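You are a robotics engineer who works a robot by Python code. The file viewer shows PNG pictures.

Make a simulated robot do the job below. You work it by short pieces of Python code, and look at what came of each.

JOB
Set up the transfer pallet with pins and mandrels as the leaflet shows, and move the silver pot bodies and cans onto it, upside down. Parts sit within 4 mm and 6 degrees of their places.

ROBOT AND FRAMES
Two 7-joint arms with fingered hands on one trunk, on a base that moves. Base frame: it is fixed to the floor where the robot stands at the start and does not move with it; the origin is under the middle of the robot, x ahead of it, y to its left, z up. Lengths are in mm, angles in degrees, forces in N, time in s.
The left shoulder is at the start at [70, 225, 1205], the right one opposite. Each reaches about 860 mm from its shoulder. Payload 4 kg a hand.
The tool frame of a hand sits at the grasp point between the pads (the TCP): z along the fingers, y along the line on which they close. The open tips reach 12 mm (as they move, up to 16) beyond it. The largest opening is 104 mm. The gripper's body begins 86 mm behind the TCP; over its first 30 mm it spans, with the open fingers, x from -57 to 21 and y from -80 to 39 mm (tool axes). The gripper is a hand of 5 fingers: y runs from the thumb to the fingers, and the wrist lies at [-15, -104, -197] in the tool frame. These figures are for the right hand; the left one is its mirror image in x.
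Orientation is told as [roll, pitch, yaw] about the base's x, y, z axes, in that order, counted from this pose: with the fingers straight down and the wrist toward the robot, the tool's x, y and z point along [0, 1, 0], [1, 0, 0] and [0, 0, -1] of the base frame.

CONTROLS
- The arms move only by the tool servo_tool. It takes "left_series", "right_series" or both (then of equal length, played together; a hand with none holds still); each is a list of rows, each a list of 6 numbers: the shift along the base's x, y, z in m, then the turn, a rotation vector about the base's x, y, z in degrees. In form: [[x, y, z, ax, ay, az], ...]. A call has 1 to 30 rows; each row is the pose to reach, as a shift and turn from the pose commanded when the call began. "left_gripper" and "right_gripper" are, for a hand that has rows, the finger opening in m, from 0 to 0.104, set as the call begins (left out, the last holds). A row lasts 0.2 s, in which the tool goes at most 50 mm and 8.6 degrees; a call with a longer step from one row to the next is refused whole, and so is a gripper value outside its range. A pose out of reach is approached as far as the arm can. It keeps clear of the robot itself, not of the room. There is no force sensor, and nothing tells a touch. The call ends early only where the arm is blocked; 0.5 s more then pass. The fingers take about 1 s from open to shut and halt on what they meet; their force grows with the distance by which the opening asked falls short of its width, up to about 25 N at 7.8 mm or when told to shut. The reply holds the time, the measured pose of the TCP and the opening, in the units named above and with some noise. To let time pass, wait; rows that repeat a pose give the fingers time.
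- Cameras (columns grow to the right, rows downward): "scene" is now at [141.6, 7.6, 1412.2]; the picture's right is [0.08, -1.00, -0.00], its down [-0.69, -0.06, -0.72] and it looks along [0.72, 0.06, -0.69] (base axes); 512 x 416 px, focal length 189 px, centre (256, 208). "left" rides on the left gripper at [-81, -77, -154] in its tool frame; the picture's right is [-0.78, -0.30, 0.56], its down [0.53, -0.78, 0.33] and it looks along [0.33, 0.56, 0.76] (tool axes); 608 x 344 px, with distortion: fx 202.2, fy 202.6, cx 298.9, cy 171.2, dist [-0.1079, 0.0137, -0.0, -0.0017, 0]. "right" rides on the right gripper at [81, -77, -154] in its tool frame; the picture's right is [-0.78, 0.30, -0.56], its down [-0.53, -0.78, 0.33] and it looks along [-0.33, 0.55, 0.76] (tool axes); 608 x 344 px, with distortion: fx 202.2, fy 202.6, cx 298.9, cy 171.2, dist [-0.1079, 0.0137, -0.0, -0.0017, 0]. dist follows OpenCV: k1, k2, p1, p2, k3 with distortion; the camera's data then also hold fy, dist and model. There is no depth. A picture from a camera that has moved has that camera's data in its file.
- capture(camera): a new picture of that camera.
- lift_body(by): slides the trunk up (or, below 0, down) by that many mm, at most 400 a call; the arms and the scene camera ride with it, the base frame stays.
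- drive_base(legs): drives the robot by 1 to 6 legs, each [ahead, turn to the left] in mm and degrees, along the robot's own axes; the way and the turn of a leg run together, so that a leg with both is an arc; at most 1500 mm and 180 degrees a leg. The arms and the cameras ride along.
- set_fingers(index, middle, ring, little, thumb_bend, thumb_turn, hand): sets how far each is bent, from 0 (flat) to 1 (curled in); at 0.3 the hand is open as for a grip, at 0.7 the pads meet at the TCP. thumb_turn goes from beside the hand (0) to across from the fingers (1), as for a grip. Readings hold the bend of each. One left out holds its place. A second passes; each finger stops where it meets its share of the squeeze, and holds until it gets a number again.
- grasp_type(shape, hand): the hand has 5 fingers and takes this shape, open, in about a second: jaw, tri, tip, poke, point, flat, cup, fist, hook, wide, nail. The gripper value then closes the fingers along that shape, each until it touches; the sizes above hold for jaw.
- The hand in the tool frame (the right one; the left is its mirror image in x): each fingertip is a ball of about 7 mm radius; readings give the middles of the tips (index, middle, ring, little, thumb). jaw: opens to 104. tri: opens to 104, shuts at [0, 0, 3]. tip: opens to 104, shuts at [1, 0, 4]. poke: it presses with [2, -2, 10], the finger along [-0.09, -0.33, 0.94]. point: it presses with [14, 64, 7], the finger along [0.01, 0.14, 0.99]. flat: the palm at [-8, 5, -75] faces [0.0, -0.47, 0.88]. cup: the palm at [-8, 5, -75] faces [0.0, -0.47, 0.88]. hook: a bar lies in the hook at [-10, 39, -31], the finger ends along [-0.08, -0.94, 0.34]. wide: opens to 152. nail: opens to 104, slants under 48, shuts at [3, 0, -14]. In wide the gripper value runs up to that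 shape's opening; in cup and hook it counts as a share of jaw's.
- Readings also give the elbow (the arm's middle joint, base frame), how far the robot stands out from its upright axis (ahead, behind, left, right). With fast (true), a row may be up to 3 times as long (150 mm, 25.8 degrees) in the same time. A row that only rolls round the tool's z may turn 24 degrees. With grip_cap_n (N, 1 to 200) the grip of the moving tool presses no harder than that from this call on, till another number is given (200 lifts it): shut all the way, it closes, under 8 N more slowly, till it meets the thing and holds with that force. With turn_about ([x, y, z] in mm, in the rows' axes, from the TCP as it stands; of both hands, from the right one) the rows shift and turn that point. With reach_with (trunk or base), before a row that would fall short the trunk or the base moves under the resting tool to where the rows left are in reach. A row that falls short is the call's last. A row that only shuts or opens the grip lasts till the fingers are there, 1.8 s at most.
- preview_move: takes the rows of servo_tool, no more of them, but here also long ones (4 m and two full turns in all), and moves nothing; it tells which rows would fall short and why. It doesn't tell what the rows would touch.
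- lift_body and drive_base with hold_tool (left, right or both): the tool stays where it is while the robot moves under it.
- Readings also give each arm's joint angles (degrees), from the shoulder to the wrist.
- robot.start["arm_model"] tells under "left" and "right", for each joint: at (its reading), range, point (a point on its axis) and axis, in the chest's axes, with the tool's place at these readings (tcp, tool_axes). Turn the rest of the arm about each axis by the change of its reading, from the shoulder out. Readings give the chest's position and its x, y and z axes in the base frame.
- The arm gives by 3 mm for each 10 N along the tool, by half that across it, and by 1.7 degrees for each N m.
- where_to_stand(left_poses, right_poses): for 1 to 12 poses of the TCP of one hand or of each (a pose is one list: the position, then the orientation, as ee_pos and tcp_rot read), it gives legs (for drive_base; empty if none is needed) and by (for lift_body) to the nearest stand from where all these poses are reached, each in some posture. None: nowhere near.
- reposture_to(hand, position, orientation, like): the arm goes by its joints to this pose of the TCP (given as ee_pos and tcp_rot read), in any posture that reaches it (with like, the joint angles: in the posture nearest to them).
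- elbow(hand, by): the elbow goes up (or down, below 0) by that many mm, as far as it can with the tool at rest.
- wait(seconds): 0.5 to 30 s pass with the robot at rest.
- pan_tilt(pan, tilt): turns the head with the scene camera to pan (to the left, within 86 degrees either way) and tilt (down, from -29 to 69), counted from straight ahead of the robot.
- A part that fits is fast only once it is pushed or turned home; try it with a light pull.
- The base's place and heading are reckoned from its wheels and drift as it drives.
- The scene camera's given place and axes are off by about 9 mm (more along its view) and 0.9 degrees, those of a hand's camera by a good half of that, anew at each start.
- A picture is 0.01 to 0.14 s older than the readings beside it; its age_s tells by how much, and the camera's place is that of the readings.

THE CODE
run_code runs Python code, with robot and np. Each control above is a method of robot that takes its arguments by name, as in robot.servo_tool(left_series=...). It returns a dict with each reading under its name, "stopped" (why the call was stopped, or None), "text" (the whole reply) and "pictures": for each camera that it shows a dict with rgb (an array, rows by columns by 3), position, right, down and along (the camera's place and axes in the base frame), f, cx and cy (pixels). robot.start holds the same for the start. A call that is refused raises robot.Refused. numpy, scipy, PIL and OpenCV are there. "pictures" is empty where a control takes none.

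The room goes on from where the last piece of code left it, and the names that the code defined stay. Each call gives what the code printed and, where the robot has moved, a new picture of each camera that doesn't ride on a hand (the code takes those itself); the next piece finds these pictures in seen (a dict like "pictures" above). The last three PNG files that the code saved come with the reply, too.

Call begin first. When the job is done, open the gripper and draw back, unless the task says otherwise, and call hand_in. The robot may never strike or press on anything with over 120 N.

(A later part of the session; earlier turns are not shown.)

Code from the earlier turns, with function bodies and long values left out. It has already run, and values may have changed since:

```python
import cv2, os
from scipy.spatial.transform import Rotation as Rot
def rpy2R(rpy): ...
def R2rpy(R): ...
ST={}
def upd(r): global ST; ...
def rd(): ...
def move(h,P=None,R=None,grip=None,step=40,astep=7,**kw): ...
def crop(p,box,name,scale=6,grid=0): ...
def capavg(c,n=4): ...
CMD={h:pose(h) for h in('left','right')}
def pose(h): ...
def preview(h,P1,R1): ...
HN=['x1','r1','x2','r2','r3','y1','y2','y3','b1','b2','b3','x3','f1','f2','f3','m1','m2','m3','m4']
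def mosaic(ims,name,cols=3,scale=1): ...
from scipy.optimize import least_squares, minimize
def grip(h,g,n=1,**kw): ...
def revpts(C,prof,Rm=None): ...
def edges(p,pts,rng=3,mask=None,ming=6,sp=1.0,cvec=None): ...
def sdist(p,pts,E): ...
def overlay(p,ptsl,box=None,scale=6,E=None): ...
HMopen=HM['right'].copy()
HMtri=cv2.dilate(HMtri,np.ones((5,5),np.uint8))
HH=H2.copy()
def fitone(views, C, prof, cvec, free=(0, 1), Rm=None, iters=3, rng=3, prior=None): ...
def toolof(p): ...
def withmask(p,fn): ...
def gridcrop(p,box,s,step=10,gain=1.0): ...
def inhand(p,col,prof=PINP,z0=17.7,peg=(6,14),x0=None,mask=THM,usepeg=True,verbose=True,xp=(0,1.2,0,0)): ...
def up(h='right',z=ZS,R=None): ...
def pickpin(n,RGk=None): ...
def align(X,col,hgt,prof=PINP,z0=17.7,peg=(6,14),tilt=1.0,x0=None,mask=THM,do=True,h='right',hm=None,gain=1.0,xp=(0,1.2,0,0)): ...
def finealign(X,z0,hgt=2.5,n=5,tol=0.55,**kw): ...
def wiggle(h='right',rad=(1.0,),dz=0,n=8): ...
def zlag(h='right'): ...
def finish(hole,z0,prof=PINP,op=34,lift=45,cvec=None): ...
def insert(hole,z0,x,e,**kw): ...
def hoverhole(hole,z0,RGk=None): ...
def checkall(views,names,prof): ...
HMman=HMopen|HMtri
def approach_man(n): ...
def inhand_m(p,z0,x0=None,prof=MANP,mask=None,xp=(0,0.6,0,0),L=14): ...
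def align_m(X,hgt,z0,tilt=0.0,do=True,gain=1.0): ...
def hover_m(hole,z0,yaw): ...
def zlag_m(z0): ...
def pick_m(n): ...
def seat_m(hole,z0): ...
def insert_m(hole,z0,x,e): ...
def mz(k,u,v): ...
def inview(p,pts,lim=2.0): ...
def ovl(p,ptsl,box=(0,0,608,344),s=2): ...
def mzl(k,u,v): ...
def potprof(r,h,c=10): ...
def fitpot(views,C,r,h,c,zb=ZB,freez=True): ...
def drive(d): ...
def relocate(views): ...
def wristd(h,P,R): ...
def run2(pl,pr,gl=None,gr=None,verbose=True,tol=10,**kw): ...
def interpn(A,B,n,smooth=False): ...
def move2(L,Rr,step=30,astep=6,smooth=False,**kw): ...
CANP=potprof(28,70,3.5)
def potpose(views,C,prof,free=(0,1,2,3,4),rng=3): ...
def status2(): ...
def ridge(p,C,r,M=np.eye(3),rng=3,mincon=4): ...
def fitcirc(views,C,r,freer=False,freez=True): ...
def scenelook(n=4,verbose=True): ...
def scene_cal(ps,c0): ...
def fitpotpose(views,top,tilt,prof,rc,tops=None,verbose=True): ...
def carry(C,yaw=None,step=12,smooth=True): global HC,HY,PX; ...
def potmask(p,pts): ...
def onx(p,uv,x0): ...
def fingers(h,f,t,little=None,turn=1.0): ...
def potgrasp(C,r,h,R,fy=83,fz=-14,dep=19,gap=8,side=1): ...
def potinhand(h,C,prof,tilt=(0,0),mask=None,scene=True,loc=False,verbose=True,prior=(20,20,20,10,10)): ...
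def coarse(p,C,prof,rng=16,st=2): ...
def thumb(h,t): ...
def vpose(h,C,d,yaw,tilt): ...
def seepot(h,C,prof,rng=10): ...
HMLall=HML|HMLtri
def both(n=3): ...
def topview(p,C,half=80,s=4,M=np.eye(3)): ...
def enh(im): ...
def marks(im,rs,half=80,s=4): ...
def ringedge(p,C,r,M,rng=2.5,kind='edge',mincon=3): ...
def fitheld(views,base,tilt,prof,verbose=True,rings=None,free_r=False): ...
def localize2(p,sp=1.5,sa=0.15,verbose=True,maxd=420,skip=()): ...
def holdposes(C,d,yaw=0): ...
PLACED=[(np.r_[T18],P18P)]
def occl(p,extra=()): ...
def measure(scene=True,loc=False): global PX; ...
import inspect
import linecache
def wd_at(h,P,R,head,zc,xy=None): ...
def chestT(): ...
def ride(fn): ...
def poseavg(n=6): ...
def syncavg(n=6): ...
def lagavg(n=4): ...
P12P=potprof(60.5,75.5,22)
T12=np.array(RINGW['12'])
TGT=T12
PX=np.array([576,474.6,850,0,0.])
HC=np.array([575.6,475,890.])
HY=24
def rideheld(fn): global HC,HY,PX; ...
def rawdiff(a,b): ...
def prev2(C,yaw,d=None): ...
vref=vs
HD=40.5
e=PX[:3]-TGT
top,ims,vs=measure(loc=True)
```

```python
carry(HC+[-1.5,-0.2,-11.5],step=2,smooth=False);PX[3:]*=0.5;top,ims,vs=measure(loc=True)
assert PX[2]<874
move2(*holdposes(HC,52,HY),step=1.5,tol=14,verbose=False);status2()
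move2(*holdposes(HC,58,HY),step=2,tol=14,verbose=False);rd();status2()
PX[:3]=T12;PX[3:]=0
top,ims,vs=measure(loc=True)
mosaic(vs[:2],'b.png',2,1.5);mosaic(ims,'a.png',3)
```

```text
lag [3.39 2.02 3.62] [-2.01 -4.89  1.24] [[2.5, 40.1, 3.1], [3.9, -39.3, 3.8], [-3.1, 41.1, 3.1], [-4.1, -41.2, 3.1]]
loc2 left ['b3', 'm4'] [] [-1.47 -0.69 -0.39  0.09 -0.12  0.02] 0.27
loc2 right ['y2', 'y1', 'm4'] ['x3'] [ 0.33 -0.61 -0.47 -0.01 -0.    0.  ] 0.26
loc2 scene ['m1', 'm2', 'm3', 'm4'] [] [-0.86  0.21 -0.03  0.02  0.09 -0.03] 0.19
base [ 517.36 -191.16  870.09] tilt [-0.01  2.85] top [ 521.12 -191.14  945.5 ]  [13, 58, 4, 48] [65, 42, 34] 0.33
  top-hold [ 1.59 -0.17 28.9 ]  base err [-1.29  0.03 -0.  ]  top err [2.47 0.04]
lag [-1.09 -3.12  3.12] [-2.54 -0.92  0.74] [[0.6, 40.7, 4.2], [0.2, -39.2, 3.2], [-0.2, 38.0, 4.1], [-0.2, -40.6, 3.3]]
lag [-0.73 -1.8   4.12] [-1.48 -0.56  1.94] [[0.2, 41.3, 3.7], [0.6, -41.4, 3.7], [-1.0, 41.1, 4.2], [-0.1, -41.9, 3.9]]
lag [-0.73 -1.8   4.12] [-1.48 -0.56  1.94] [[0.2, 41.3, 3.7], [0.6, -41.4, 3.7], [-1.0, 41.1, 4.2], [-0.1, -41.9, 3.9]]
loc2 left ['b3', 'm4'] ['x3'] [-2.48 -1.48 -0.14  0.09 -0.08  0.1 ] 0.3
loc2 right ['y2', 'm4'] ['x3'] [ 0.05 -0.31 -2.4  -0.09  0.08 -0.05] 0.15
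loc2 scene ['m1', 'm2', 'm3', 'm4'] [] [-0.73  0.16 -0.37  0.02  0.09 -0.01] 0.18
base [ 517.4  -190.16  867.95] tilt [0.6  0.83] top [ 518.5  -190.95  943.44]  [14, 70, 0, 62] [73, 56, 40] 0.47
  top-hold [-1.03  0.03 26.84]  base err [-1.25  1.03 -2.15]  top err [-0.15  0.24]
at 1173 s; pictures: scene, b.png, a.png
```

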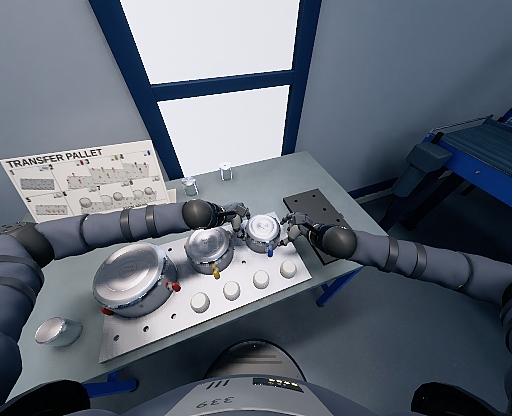

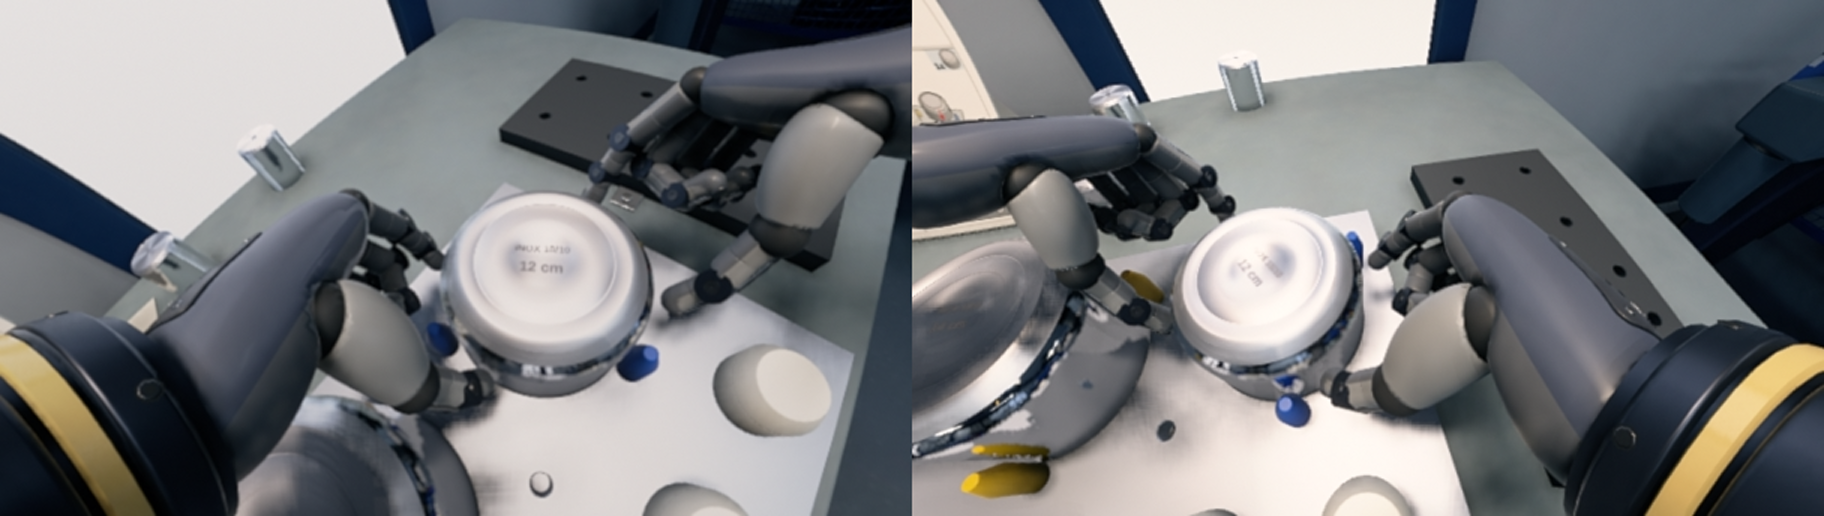

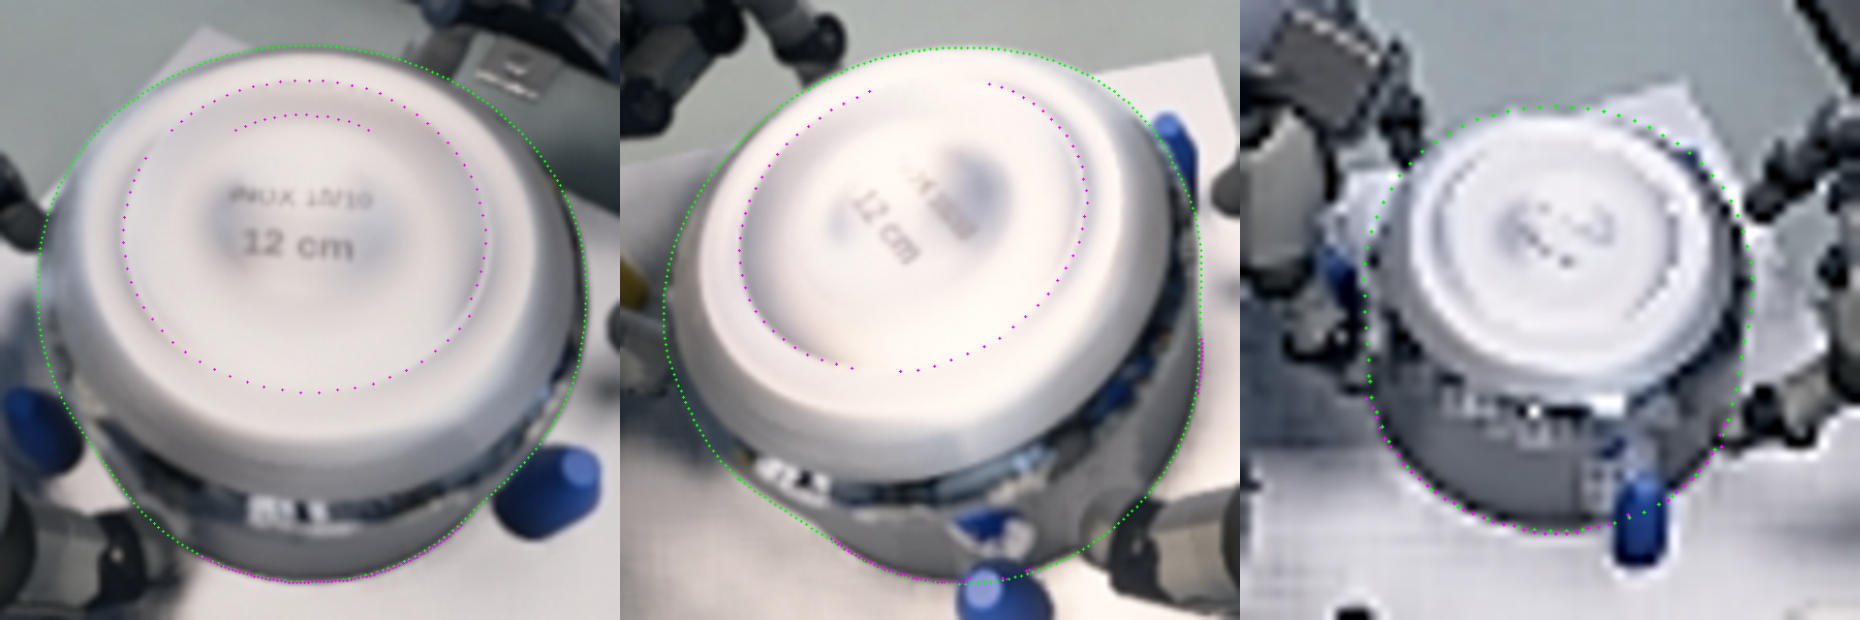

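```python
move2(*holdposes(HC+[0,1,4],61,HY),step=2,verbose=False)
move2(*holdposes(HC+[0,1,45],63,HY),step=6,verbose=False)
f,a=ride(lambda:robot.lift_body(by=70));syncavg()
top,ims,vs=measure(loc=True)
PLACED.append((T12.copy(),P12P));RINGOFF={'18','14','12'}
mosaic(vs[:2],'b.png',2,1.5)
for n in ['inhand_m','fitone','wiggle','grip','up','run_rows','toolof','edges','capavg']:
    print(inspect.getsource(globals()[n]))
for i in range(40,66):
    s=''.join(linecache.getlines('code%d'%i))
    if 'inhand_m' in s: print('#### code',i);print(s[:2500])
```

```text
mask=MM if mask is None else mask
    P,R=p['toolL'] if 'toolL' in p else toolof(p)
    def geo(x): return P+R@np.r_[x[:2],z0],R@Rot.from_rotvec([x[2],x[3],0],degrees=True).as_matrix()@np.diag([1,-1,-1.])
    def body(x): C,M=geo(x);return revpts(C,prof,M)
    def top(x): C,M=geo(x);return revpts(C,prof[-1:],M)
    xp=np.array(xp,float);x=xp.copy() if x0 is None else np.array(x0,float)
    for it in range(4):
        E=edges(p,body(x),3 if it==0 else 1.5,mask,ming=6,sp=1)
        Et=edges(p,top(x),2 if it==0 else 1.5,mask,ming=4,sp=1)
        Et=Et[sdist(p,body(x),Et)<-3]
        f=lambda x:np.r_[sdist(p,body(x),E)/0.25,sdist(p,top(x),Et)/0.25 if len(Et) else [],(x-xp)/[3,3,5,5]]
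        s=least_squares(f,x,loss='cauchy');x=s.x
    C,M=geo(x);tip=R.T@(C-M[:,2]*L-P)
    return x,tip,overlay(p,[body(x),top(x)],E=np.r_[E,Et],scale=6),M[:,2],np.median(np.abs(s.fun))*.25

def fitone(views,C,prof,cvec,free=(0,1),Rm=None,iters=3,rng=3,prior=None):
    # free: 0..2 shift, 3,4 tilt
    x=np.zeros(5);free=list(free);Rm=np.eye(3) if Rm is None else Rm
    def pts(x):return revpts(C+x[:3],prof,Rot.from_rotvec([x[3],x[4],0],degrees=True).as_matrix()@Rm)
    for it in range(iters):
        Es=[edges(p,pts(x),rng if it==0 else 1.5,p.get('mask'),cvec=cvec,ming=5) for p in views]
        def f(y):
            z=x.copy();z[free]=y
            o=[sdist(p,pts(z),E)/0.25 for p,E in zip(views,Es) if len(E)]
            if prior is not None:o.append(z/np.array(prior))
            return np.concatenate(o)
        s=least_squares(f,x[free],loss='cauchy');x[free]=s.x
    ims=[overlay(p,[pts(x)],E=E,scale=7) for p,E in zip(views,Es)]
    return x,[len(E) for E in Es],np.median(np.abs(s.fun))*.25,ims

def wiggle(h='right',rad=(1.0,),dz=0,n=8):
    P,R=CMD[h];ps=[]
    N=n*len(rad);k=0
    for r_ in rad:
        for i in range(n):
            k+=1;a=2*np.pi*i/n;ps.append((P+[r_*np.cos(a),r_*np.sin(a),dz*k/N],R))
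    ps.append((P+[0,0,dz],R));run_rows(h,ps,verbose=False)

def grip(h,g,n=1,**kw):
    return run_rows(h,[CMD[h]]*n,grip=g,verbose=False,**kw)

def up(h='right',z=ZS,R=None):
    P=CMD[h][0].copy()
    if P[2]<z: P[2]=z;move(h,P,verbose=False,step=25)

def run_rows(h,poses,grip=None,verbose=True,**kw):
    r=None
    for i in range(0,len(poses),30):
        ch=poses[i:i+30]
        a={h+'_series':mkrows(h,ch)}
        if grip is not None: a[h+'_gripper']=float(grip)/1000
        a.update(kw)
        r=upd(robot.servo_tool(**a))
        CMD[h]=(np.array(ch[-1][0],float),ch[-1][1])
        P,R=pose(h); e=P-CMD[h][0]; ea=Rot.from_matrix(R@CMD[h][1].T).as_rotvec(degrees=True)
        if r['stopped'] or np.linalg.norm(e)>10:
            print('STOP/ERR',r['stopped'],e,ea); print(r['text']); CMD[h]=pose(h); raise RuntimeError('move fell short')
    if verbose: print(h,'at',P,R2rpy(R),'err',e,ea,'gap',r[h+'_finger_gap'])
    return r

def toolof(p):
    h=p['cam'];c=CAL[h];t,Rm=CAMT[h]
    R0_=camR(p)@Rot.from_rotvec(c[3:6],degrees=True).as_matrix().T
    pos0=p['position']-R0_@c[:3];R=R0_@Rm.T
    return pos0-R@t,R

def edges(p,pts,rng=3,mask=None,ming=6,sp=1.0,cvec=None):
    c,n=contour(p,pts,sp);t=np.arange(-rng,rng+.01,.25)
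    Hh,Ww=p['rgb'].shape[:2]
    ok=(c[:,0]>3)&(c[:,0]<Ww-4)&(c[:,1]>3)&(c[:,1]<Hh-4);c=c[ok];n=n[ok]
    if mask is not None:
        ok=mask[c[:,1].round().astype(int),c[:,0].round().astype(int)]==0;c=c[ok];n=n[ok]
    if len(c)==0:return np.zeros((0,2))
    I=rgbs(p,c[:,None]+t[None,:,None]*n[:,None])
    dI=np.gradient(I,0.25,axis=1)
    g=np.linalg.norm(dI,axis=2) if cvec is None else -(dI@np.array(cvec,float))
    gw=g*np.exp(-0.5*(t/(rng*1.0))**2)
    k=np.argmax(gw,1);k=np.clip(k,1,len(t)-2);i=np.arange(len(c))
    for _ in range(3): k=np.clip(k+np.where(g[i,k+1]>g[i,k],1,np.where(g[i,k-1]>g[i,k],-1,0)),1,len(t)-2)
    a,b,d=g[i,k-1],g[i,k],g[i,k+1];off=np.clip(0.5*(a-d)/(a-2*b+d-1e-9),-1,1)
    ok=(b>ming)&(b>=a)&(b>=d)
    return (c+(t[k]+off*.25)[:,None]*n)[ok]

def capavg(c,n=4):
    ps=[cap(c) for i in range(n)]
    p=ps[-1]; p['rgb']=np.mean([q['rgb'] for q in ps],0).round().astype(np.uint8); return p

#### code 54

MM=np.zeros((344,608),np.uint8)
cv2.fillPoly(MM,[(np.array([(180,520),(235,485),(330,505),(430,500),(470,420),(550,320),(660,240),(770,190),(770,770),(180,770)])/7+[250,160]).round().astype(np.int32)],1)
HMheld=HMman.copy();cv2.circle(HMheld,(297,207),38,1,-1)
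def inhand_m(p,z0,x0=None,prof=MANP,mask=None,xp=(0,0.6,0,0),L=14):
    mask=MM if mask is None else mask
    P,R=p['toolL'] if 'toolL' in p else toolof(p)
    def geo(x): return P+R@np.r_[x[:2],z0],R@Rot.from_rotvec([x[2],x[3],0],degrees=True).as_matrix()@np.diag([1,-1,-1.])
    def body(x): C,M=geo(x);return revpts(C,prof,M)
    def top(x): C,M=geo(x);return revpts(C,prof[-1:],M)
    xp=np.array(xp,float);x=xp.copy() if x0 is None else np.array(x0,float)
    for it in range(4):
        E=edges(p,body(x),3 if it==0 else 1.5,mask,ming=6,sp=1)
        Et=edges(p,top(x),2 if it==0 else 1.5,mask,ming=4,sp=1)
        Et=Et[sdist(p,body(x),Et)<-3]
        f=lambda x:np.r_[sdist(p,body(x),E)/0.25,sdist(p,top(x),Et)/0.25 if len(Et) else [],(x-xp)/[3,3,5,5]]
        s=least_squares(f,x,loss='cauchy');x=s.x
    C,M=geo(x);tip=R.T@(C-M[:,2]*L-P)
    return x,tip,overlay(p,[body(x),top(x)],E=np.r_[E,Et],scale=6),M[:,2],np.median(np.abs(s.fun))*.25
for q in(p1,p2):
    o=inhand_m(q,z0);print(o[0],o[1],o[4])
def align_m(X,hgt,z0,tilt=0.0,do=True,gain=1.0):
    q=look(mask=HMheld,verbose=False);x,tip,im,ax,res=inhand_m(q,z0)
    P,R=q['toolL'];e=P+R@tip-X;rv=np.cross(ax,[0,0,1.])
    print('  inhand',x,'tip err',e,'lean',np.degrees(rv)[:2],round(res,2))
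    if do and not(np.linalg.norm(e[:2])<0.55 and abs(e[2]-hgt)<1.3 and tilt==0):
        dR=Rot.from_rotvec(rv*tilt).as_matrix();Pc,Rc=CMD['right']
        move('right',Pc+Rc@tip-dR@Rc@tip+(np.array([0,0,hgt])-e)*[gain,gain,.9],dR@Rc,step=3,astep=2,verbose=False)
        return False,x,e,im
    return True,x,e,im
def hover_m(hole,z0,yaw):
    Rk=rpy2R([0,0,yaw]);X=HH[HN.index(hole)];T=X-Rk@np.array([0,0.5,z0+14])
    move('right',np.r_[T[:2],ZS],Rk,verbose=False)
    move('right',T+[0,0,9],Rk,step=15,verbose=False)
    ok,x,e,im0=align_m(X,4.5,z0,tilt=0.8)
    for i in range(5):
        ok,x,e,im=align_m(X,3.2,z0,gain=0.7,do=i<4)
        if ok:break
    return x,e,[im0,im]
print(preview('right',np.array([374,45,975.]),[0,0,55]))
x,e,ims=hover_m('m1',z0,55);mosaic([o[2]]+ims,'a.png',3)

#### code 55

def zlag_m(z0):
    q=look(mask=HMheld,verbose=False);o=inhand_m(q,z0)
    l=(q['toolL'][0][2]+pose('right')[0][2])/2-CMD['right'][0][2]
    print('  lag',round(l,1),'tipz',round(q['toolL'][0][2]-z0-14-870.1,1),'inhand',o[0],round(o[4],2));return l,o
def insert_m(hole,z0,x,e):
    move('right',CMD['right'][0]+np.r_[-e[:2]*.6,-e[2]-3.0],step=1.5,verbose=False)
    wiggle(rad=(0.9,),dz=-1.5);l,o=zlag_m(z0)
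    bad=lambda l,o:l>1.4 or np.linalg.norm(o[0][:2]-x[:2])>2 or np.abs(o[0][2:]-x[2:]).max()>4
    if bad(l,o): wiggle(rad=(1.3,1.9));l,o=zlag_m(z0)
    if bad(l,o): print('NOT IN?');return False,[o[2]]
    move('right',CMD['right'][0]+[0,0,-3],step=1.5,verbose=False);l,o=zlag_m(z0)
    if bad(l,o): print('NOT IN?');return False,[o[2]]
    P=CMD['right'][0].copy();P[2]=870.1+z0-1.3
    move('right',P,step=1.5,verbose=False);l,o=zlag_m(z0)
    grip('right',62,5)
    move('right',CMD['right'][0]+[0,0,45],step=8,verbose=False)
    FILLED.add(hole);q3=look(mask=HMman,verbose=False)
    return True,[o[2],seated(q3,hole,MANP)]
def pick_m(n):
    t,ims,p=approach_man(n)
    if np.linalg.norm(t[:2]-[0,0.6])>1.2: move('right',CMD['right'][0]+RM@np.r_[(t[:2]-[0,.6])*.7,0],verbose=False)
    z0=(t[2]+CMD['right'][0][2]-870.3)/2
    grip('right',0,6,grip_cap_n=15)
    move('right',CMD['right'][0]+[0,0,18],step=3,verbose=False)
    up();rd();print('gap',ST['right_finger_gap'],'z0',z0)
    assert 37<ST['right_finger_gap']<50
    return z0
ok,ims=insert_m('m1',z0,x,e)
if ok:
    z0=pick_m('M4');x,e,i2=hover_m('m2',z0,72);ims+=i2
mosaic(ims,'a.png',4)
at 1182 s; pictures: scene, b.png
```

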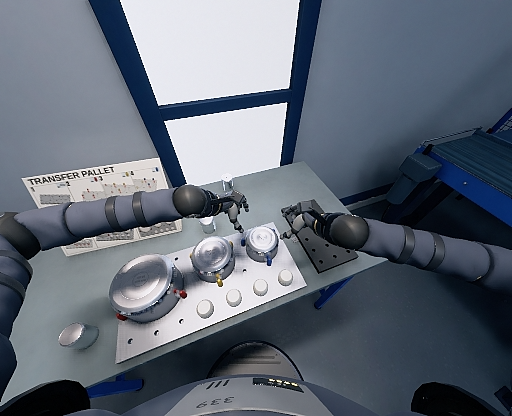

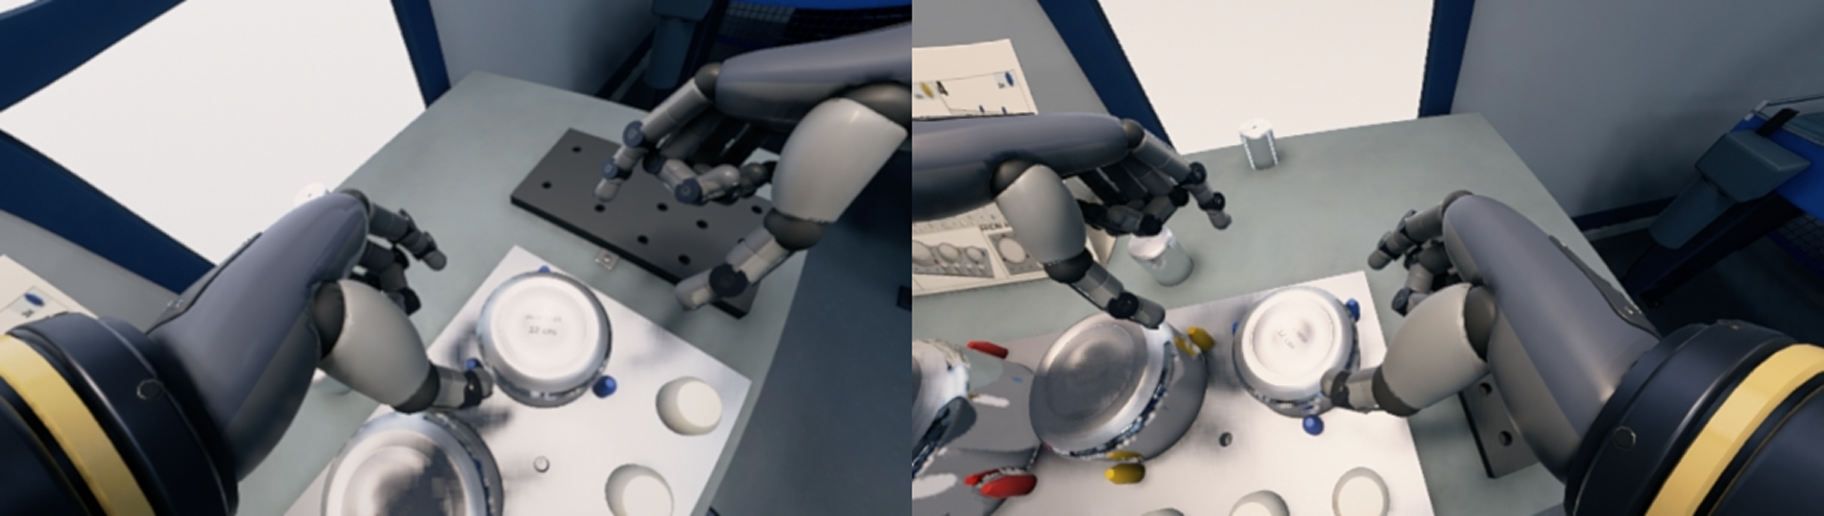

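```python
move2(*holdposes([520,-190,1075],95,-20),step=20,verbose=False)
f,a=ride(lambda:robot.drive_base(legs=[[0,19.45]]))
upd(robot.grasp_type(shape='tri',hand='left'));upd(robot.grasp_type(shape='tri',hand='right'));syncavg(3)
print(CMD['left'][0],R2rpy(CMD['left'][1]),CMD['right'][0],R2rpy(CMD['right'][1]))
move2((np.array([470,330,1080.]),rpy2R([0,0,-30])),(np.array([560,-170,1080.]),rpy2R([0,0,20])),step=30,astep=5)
p=scenelook(4);p['mask']=occl(p);q,d=localize2(p,maxd=900,sp=3,sa=0.5)
CAN={'a':np.array([685.6,-17.7,850]),'b':np.array([855.7,16.6,850]),'c':np.array([903,-154,850.]),'d':np.array([420,384,850.])}
pl,pr=both()
mosaic([ovl(q,[revpts(c,CANP) for c in CAN.values()],(90,120,430,340),4)],'a.png',1)
mosaic([ovl(v,[revpts(c,CANP) for c in CAN.values() if inview(v,revpts(c,CANP),2)],(0,0,608,344),1.5) for v in(pl,pr)],'b.png',2)
```

```text
None chest [  59.81   -1.42 1323.4 ] turned 19.4 head -0.05
lag [-0.07  0.48  0.22] [1.29 3.31 0.64] [[0.2, 41.3, 3.7], [0.6, -41.4, 3.7], [-1.0, 41.1, 4.2], [-0.1, -41.9, 3.9]]
[ 557.65   69.23 1076.5 ] [-21.6  -0.2  -0.3] [ 554.49 -121.55 1079.  ] [34.8 -0.3 -0.3]
left [ 469.91  329.52 1077.6 ] err [-0.09 -0.48 -2.4 ] [ 0.05  0.09 -0.2 ] idx [-8.1, 58.8, 3.1] th [0.2, -60.4, 3.0]
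right [ 562.29 -170.   1078.3 ] err [ 2.29 -0.   -1.7 ] [ 0.15  0.16 -0.1 ] idx [8.4, 53.5, 3.5] th [0.8, -59.8, 2.0]
loc2 scene ['m1', 'm2', 'm3', 'm4'] [] [-0.32 -0.24  0.38 -0.03  0.13 -0.08] 0.2
at 1192 s; pictures: scene, a.png, b.png
```

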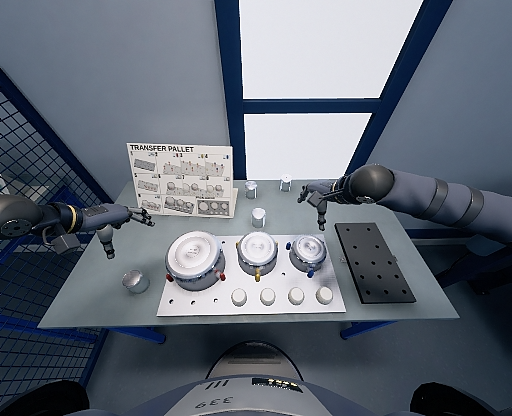

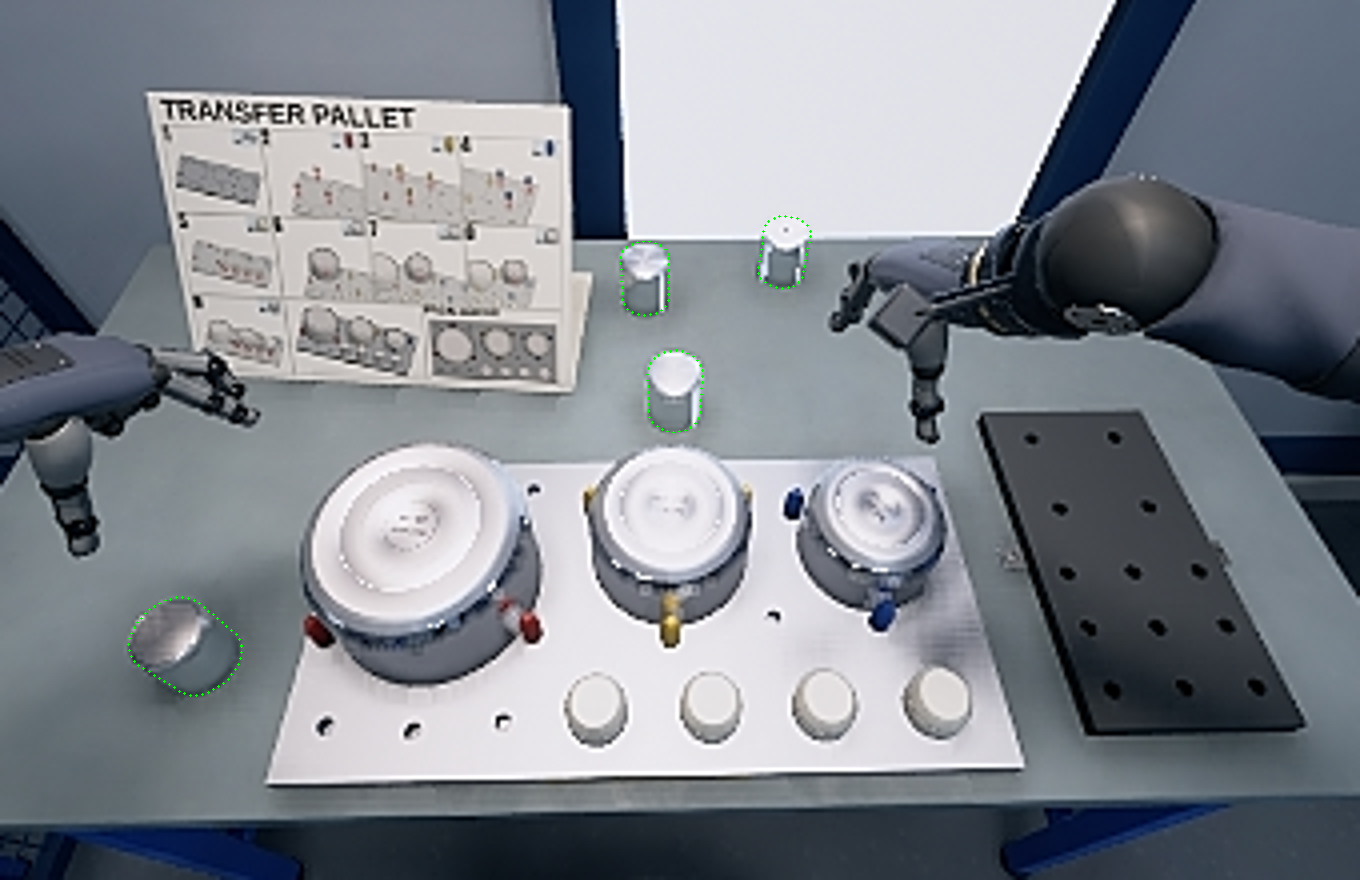

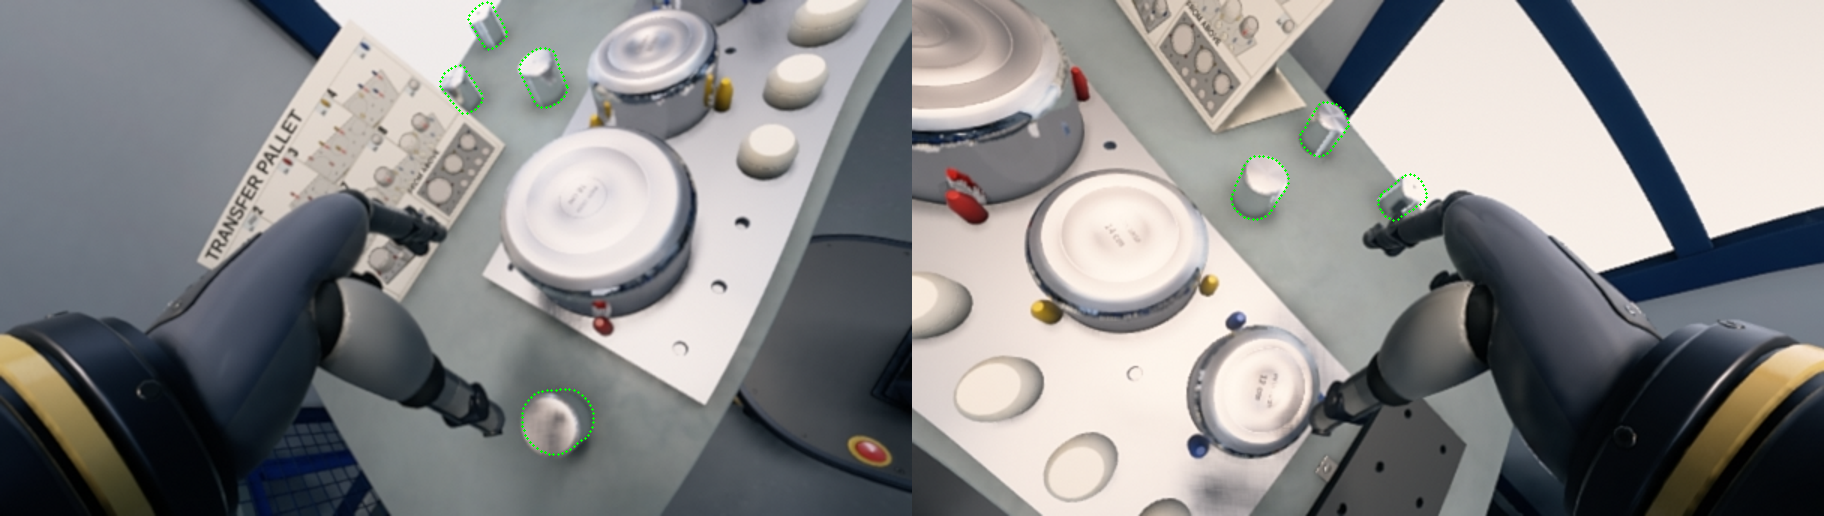

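```python
def hmask(h):
    m=HMman|HMtri|HMopen
    if h=='left':
        m=np.roll(m[:,::-1],-9,axis=1)|HMLall
    return m.astype(np.uint8)
def seecan(h,C,rng=0,mask=None,views=()):
    rd();p=capavg(h);p['mask']=hmask(h) if mask is None else mask
    Cq=coarse(p,C,CANP,rng,st=1.5) if rng else C
    x=fitone([p]+list(views),Cq,CANP,None);C2=Cq+x[0][:3];P,R=toolof(p)
    print('can',C2,x[1],round(x[2],2),'in tool',R.T@(C2-P));return C2,p,x[3][0],R.T@(C2-P)
RL=rpy2R([0,0,-30])
move('left',[420,384,1040],RL,grip=84)
move('left',[420,384,955],RL,step=25)
C,p,im,t=seecan('left',CAN['d'],6)
im2=p['rgb'].copy();im2[p['mask']>0]=im2[p['mask']>0]//2+np.array([80,0,0],np.uint8)
mosaic([im,cv2.resize(im2,None,fx=1.5,fy=1.5)],'a.png',2)
```

```text
left at [ 418.96  385.62 1039.4 ] [ -0.    0.2 -30.2] err [-1.04  1.62 -0.6 ] [ 0.1   0.17 -0.2 ] gap 81.9
left at [420.77 384.69 953.8 ] [ -0.1   0.2 -30.2] err [ 0.77  0.69 -1.2 ] [ 0.01  0.22 -0.2 ] gap 81.4
can [420.3  387.68 850.  ] [126] 0.23 in tool [  1.75  -1.29 104.37]
at 1195 s; pictures: scene, a.png
```

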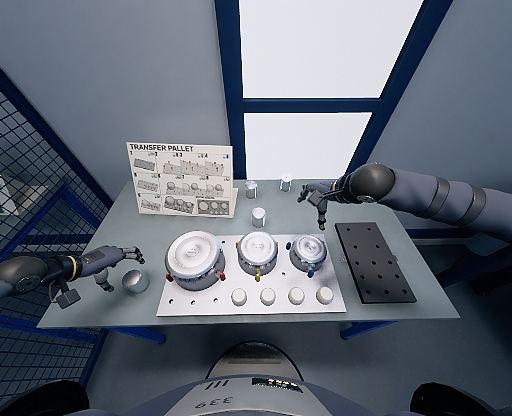

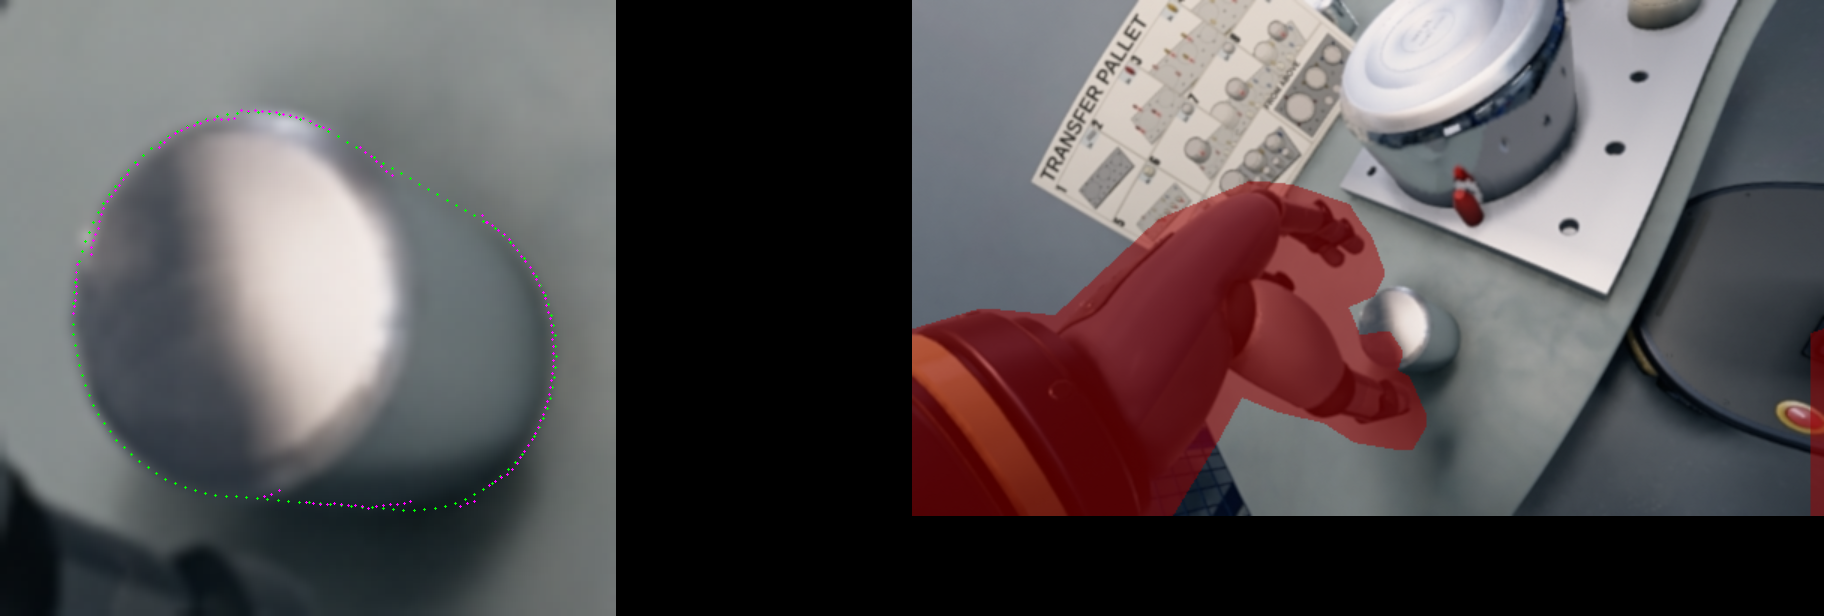

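```python
def mirror(m): return np.roll(m[:,::-1],-9,axis=1)
TC=np.array([0,0.5])
move('left',CMD['left'][0]+RL@np.r_[t[:2]-TC,0],verbose=False)
move('left',np.r_[CMD['left'][0][:2],904],step=10)
C,p,im,t=seecan('left',C,0,mask=np.zeros((344,608),np.uint8))
pL_open=p
mosaic([im,gridcrop(p,(240,130,380,290),5) if False else crop(p,(230,120,390,290),None,4)],'a.png',2)
```

```text
left at [418.9  385.42 903.8 ] [  0.    0.2 -30.1] err [-0.42 -0.98 -0.2 ] [ 0.1   0.17 -0.1 ] gap 81.4
can [419.88 387.1  850.  ] [177] 0.29 in tool [ 1.93  0.86 54.03]
at 1197 s; pictures: scene, a.png
```

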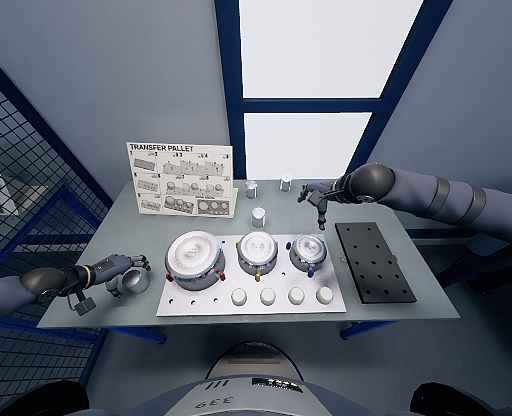

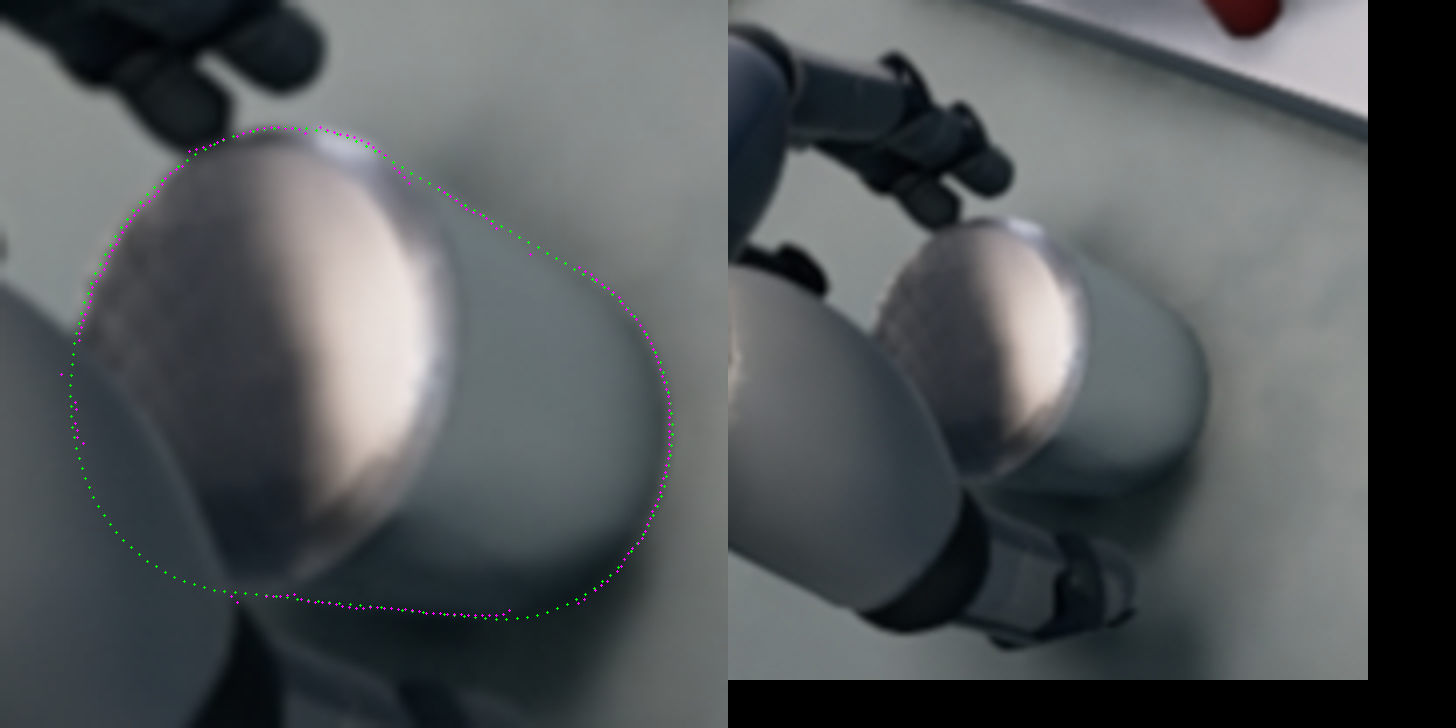

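```python
move('left',CMD['left'][0]+RL@np.r_[(t[:2]-TC)*.7,0],verbose=False)
z0=(t[2]+CMD['left'][0][2]-850)/2
grip('left',0,6,grip_cap_n=15);rd();print(ST['left_finger_gap'],ST['left_fingertips'])
move('left',CMD['left'][0]+[0,0,15],step=3)
move('left',CMD['left'][0]+[0,0,25],step=8);rd();print(ST['left_finger_gap'],z0)
p=capavg('left');pLh=p
P,R=toolof(p)
mosaic([ovl(p,[revpts(P+R@np.array([0,0.5,z0]),CANP)],(240,140,370,270),7)],'a.png',1)
```

```text
47.3 [[-9.0, 30.0, 4.2], [10.1, 31.0, 4.0], [24.6, -5.5, -65.3], [36.1, -5.9, -69.6], [-0.4, -33.1, 2.8]]
left at [419.96 387.31 920.5 ] [ -0.    0.2 -30.2] err [-0.27 -0.14  1.5 ] [ 0.1   0.17 -0.2 ] gap 47.2
left at [418.61 386.96 943.5 ] [  0.1   0.1 -30.2] err [-1.61 -0.49 -0.5 ] [ 0.14  0.04 -0.2 ] gap 47.2
47.2 54.016395975379396
at 1204 s; pictures: scene, a.png
```

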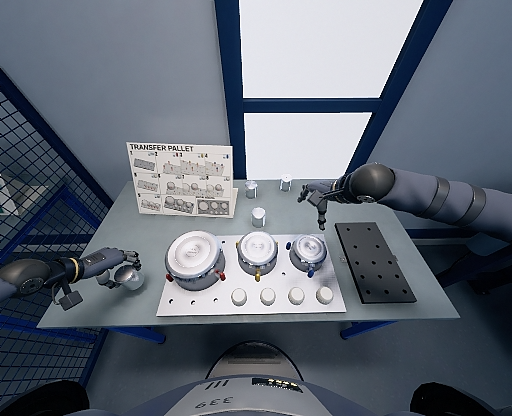

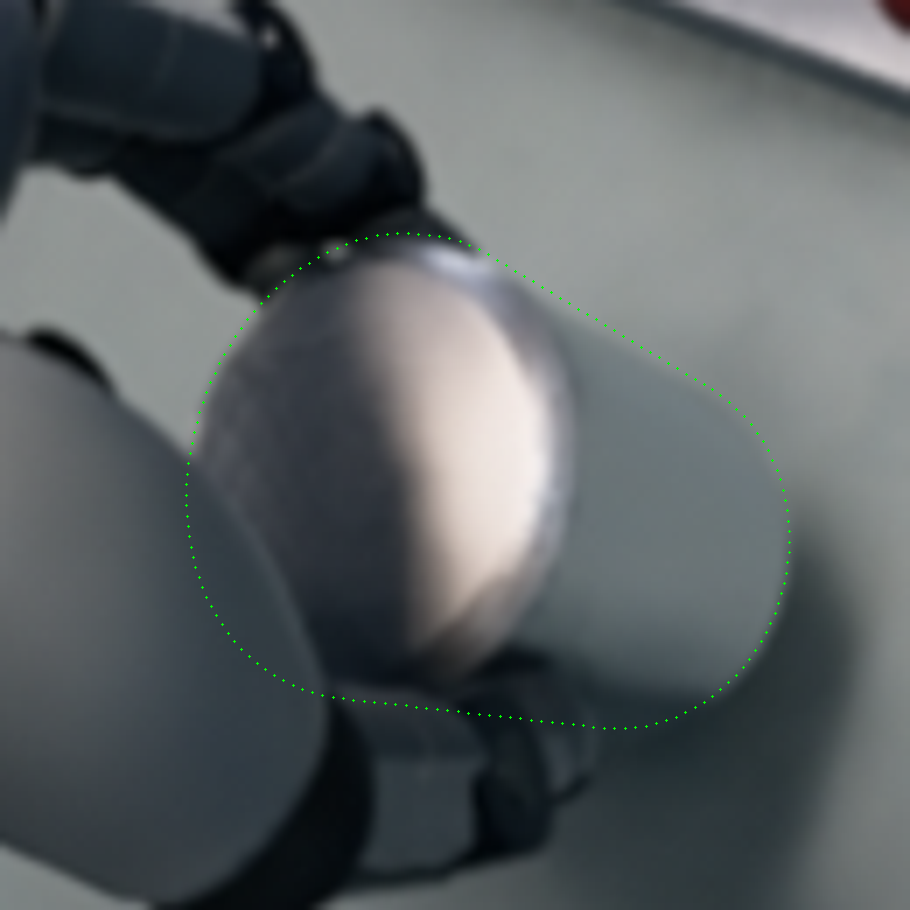

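```python
MCL=np.zeros((344,608),np.uint8)
cv2.fillPoly(MCL,[(np.array([(0,310),(110,360),(215,440),(300,570),(350,660),(440,670),(520,630),(590,660),(640,700),(640,910),(0,910)])/7+[240,140]).round().astype(np.int32),(np.array([(150,150),(230,320),(300,300),(380,270),(480,275),(510,240),(420,80),(200,0)])/7+[240,140]).round().astype(np.int32)],1)
MC={'left':MCL,'right':mirror(MCL)}
def heldmask(h):
    m=hmask(h).copy();return m
def canview(h,scene=True):
    rd();p=capavg(h)
    P,R=toolof(p);body=(P+R@np.array([0,0.5,Z0[h]]),CANP)
    p['mask']=hmask(h);p['mask']=occl(p,[(body[0]-[0,0,4],potprof(33,78,3))]);p,d=localize2(p,maxd=420,verbose=False);p['mask']=MC[h];vs=[p]
    if scene:
        s=scenelook(3);s['mask']=occl(s,[(body[0]-[0,0,4],potprof(33,78,3))]);s,d2=localize2(s,maxd=800,verbose=False);s['mask']=None;vs.append(s)
    return vs,d
def inhand_c(h,vs,x0=None):
    p=vs[0];P,R=toolof(p);xp=np.array([0,0.5,Z0[h],0,0.]);x=xp.copy() if x0 is None else np.array(x0,float)
    def geo(x):
        M=R@Rot.from_rotvec([x[3],x[4],0],degrees=True).as_matrix()@np.diag([1,-1,-1.])
        return P+R@np.r_[x[:2],3]-M[:,2]*(x[2]-3),M
    def body(x):C,M=geo(x);return revpts(C,CANP,M)
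    def rim(x):C,M=geo(x);return revpts(C,CANP[:1],M)
    for it in range(4):
        Es=[edges(v,body(x),(3 if it==0 else 1.5)*(1 if k==0 else .6),v.get('mask'),ming=5,sp=1 if k==0 else .7) for k,v in enumerate(vs)]
        for k in range(1,len(vs)):
            if len(Es[k]):Es[k]=Es[k][sdist(vs[k],revpts(geo(x)[0]+geo(x)[1][:,2]*35,[(28,0),(28,35)],geo(x)[1]),Es[k])>1.5]
        def f(x):
            r=np.concatenate([sdist(v,body(x),E)/0.4 for v,E in zip(vs,Es) if len(E)])
            return np.r_[np.sign(r)*np.sqrt(np.log1p(r**2)),(x-xp)/[1.5,1.5,1.5,3,3]]
        s=least_squares(f,x);x=s.x
    C,M=geo(x)
    ims=[cv2.resize(overlay(v,[body(x)],E=E,scale=6 if k==0 else 12),(460,460)) for k,(v,E) in enumerate(zip(vs,Es))]
    return x,C,M[:,2],ims,round(np.median(np.abs(s.fun))*.4,2),[len(E) for E in Es]
Z0={'left':z0,'right':54.}
move('left',[420,387,1065],RL,step=25,verbose=False)
f,a=ride(lambda:robot.drive_base(legs=[[-60,0]]));syncavg(3)
X=HH[HN.index('m1')];Rk=rpy2R([0,0,-62])
print(wristd('left',np.r_[X[:2],1065],Rk),wristd('left',np.r_[X[:2],924],Rk),preview('left',np.r_[X[:2],1065],Rk))
move('left',np.r_[X[:2],1065],Rk,step=30,astep=5)
move('left',np.r_[X[:2],903.3+z0+18],Rk,step=15)
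vs,d=canview('left');o=inhand_c('left',vs);print(d,o[0],o[1]-X,o[2],o[4:])
mosaic(o[3],'a.png',2);mosaic([vs[0]],'b.png',1,2)
```

```text
None chest [  -0.7   -0.4 1320.7] turned -0.07 head -0.11
lag [-2.08 -1.09  0.1 ] [0.8  0.47 1.1 ] [[-9.0, 30.0, 4.2], [-0.2, -32.7, 2.7], [8.4, 53.5, 3.5], [0.8, -59.8, 2.0]]
287 345 every row is in reach
left at [ 372.     43.37 1063.8 ] [  0.    0.  -61.9] err [-2.11 -2.19 -1.2 ] [-0.   0.   0.1] gap 47.2
left at [375.18  45.8  975.3 ] [ -0.1   0.  -61.9] err [ 1.07  0.23 -0.02] [-0.05  0.09  0.1 ] gap 47.2
[-2.39 -0.08 -0.39 -0.05  0.05 -0.32] [ 2.39  0.62 54.43  1.47 -1.66] [-0.36  0.65 50.66] [ 0.04 -0.01  1.  ] (np.float64(0.19), [104, 34])
at 1214 s; pictures: scene, a.png, b.png
```

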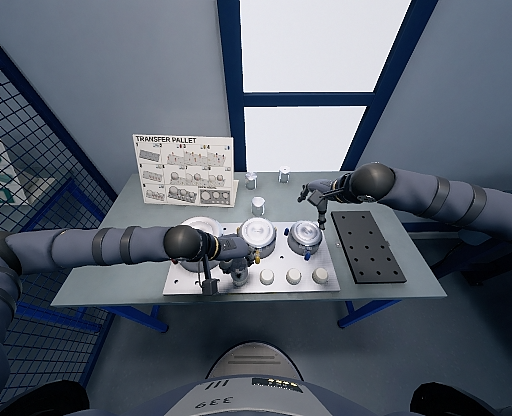

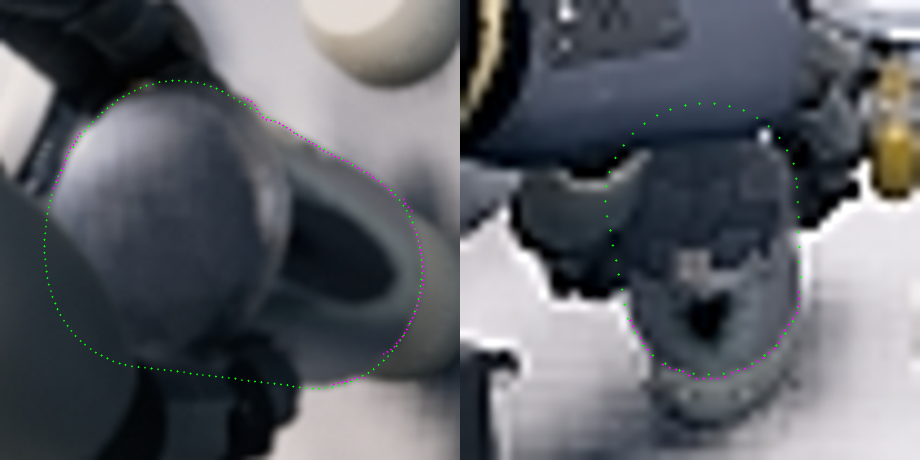

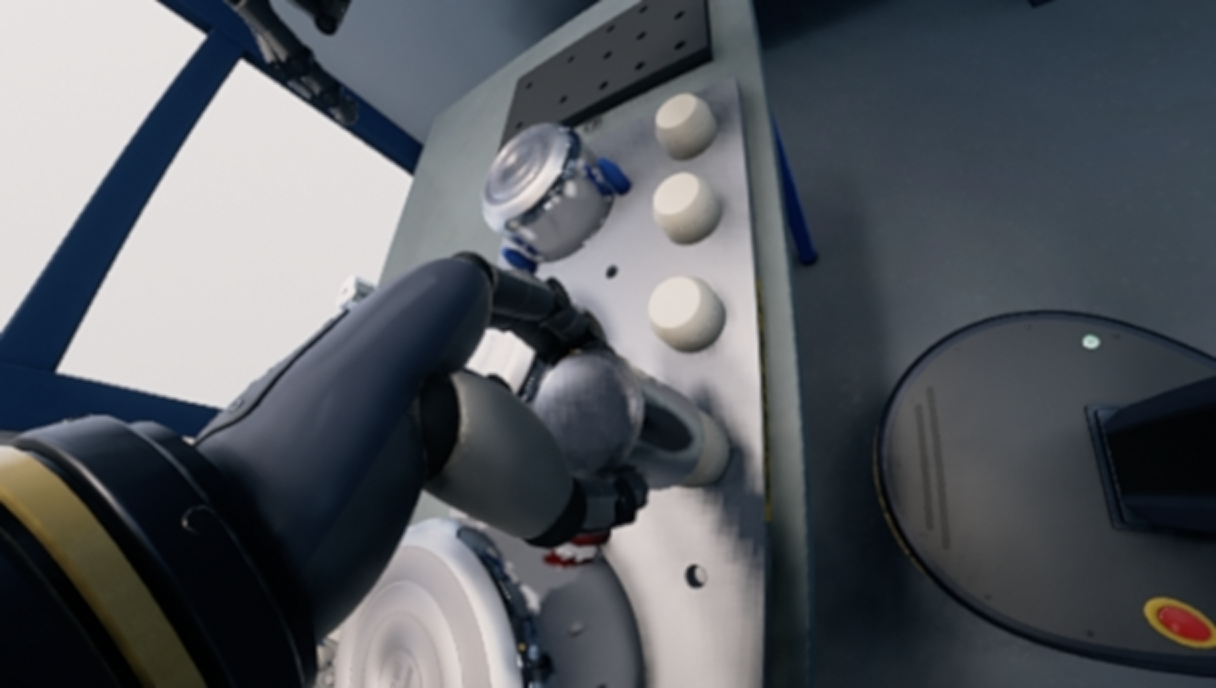

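```python
def lowercan(h,X,o):
    ims=[]
    for hgt in(24,9):
        e=o[1]-X;e2=e[:2]+o[2][:2]*8
        move(h,CMD[h][0]+np.r_[-e2*.7,hgt-e[2]],step=4 if hgt>10 else 2.5,verbose=False)
        vs,d=canview(h);o=inhand_c(h,vs,o[0]);lag=pose(h)[0]-CMD[h][0]
        print(hgt,'inhand',o[0],'rim',o[1]-X,'lean',np.degrees(o[2][:2]),o[4:],'lag',lag);ims+=o[3]
        if abs(o[1][2]-X[2]-hgt)>3.5 or np.linalg.norm((o[1]-X)[:2])>3.5: print('CHECK');return False,o,ims
    return True,o,ims
ok,o,ims=lowercan('left',X,o)
mosaic(ims,'a.png',4)
```

```text
24 inhand [ 1.67 -0.5  53.81 -0.38 -0.52] rim [-0.44  0.21 24.  ] lean [0.23 0.52] (np.float64(0.1), [95, 21]) lag [-0.28  0.79 -0.55]
9 inhand [ 1.99  0.28 54.68  0.01 -1.38] rim [0.65 0.09 8.96] lean [1.13 0.57] (np.float64(0.09), [89, 24]) lag [ 1.29  0.57 -0.76]
at 1219 s; pictures: scene, a.png
```

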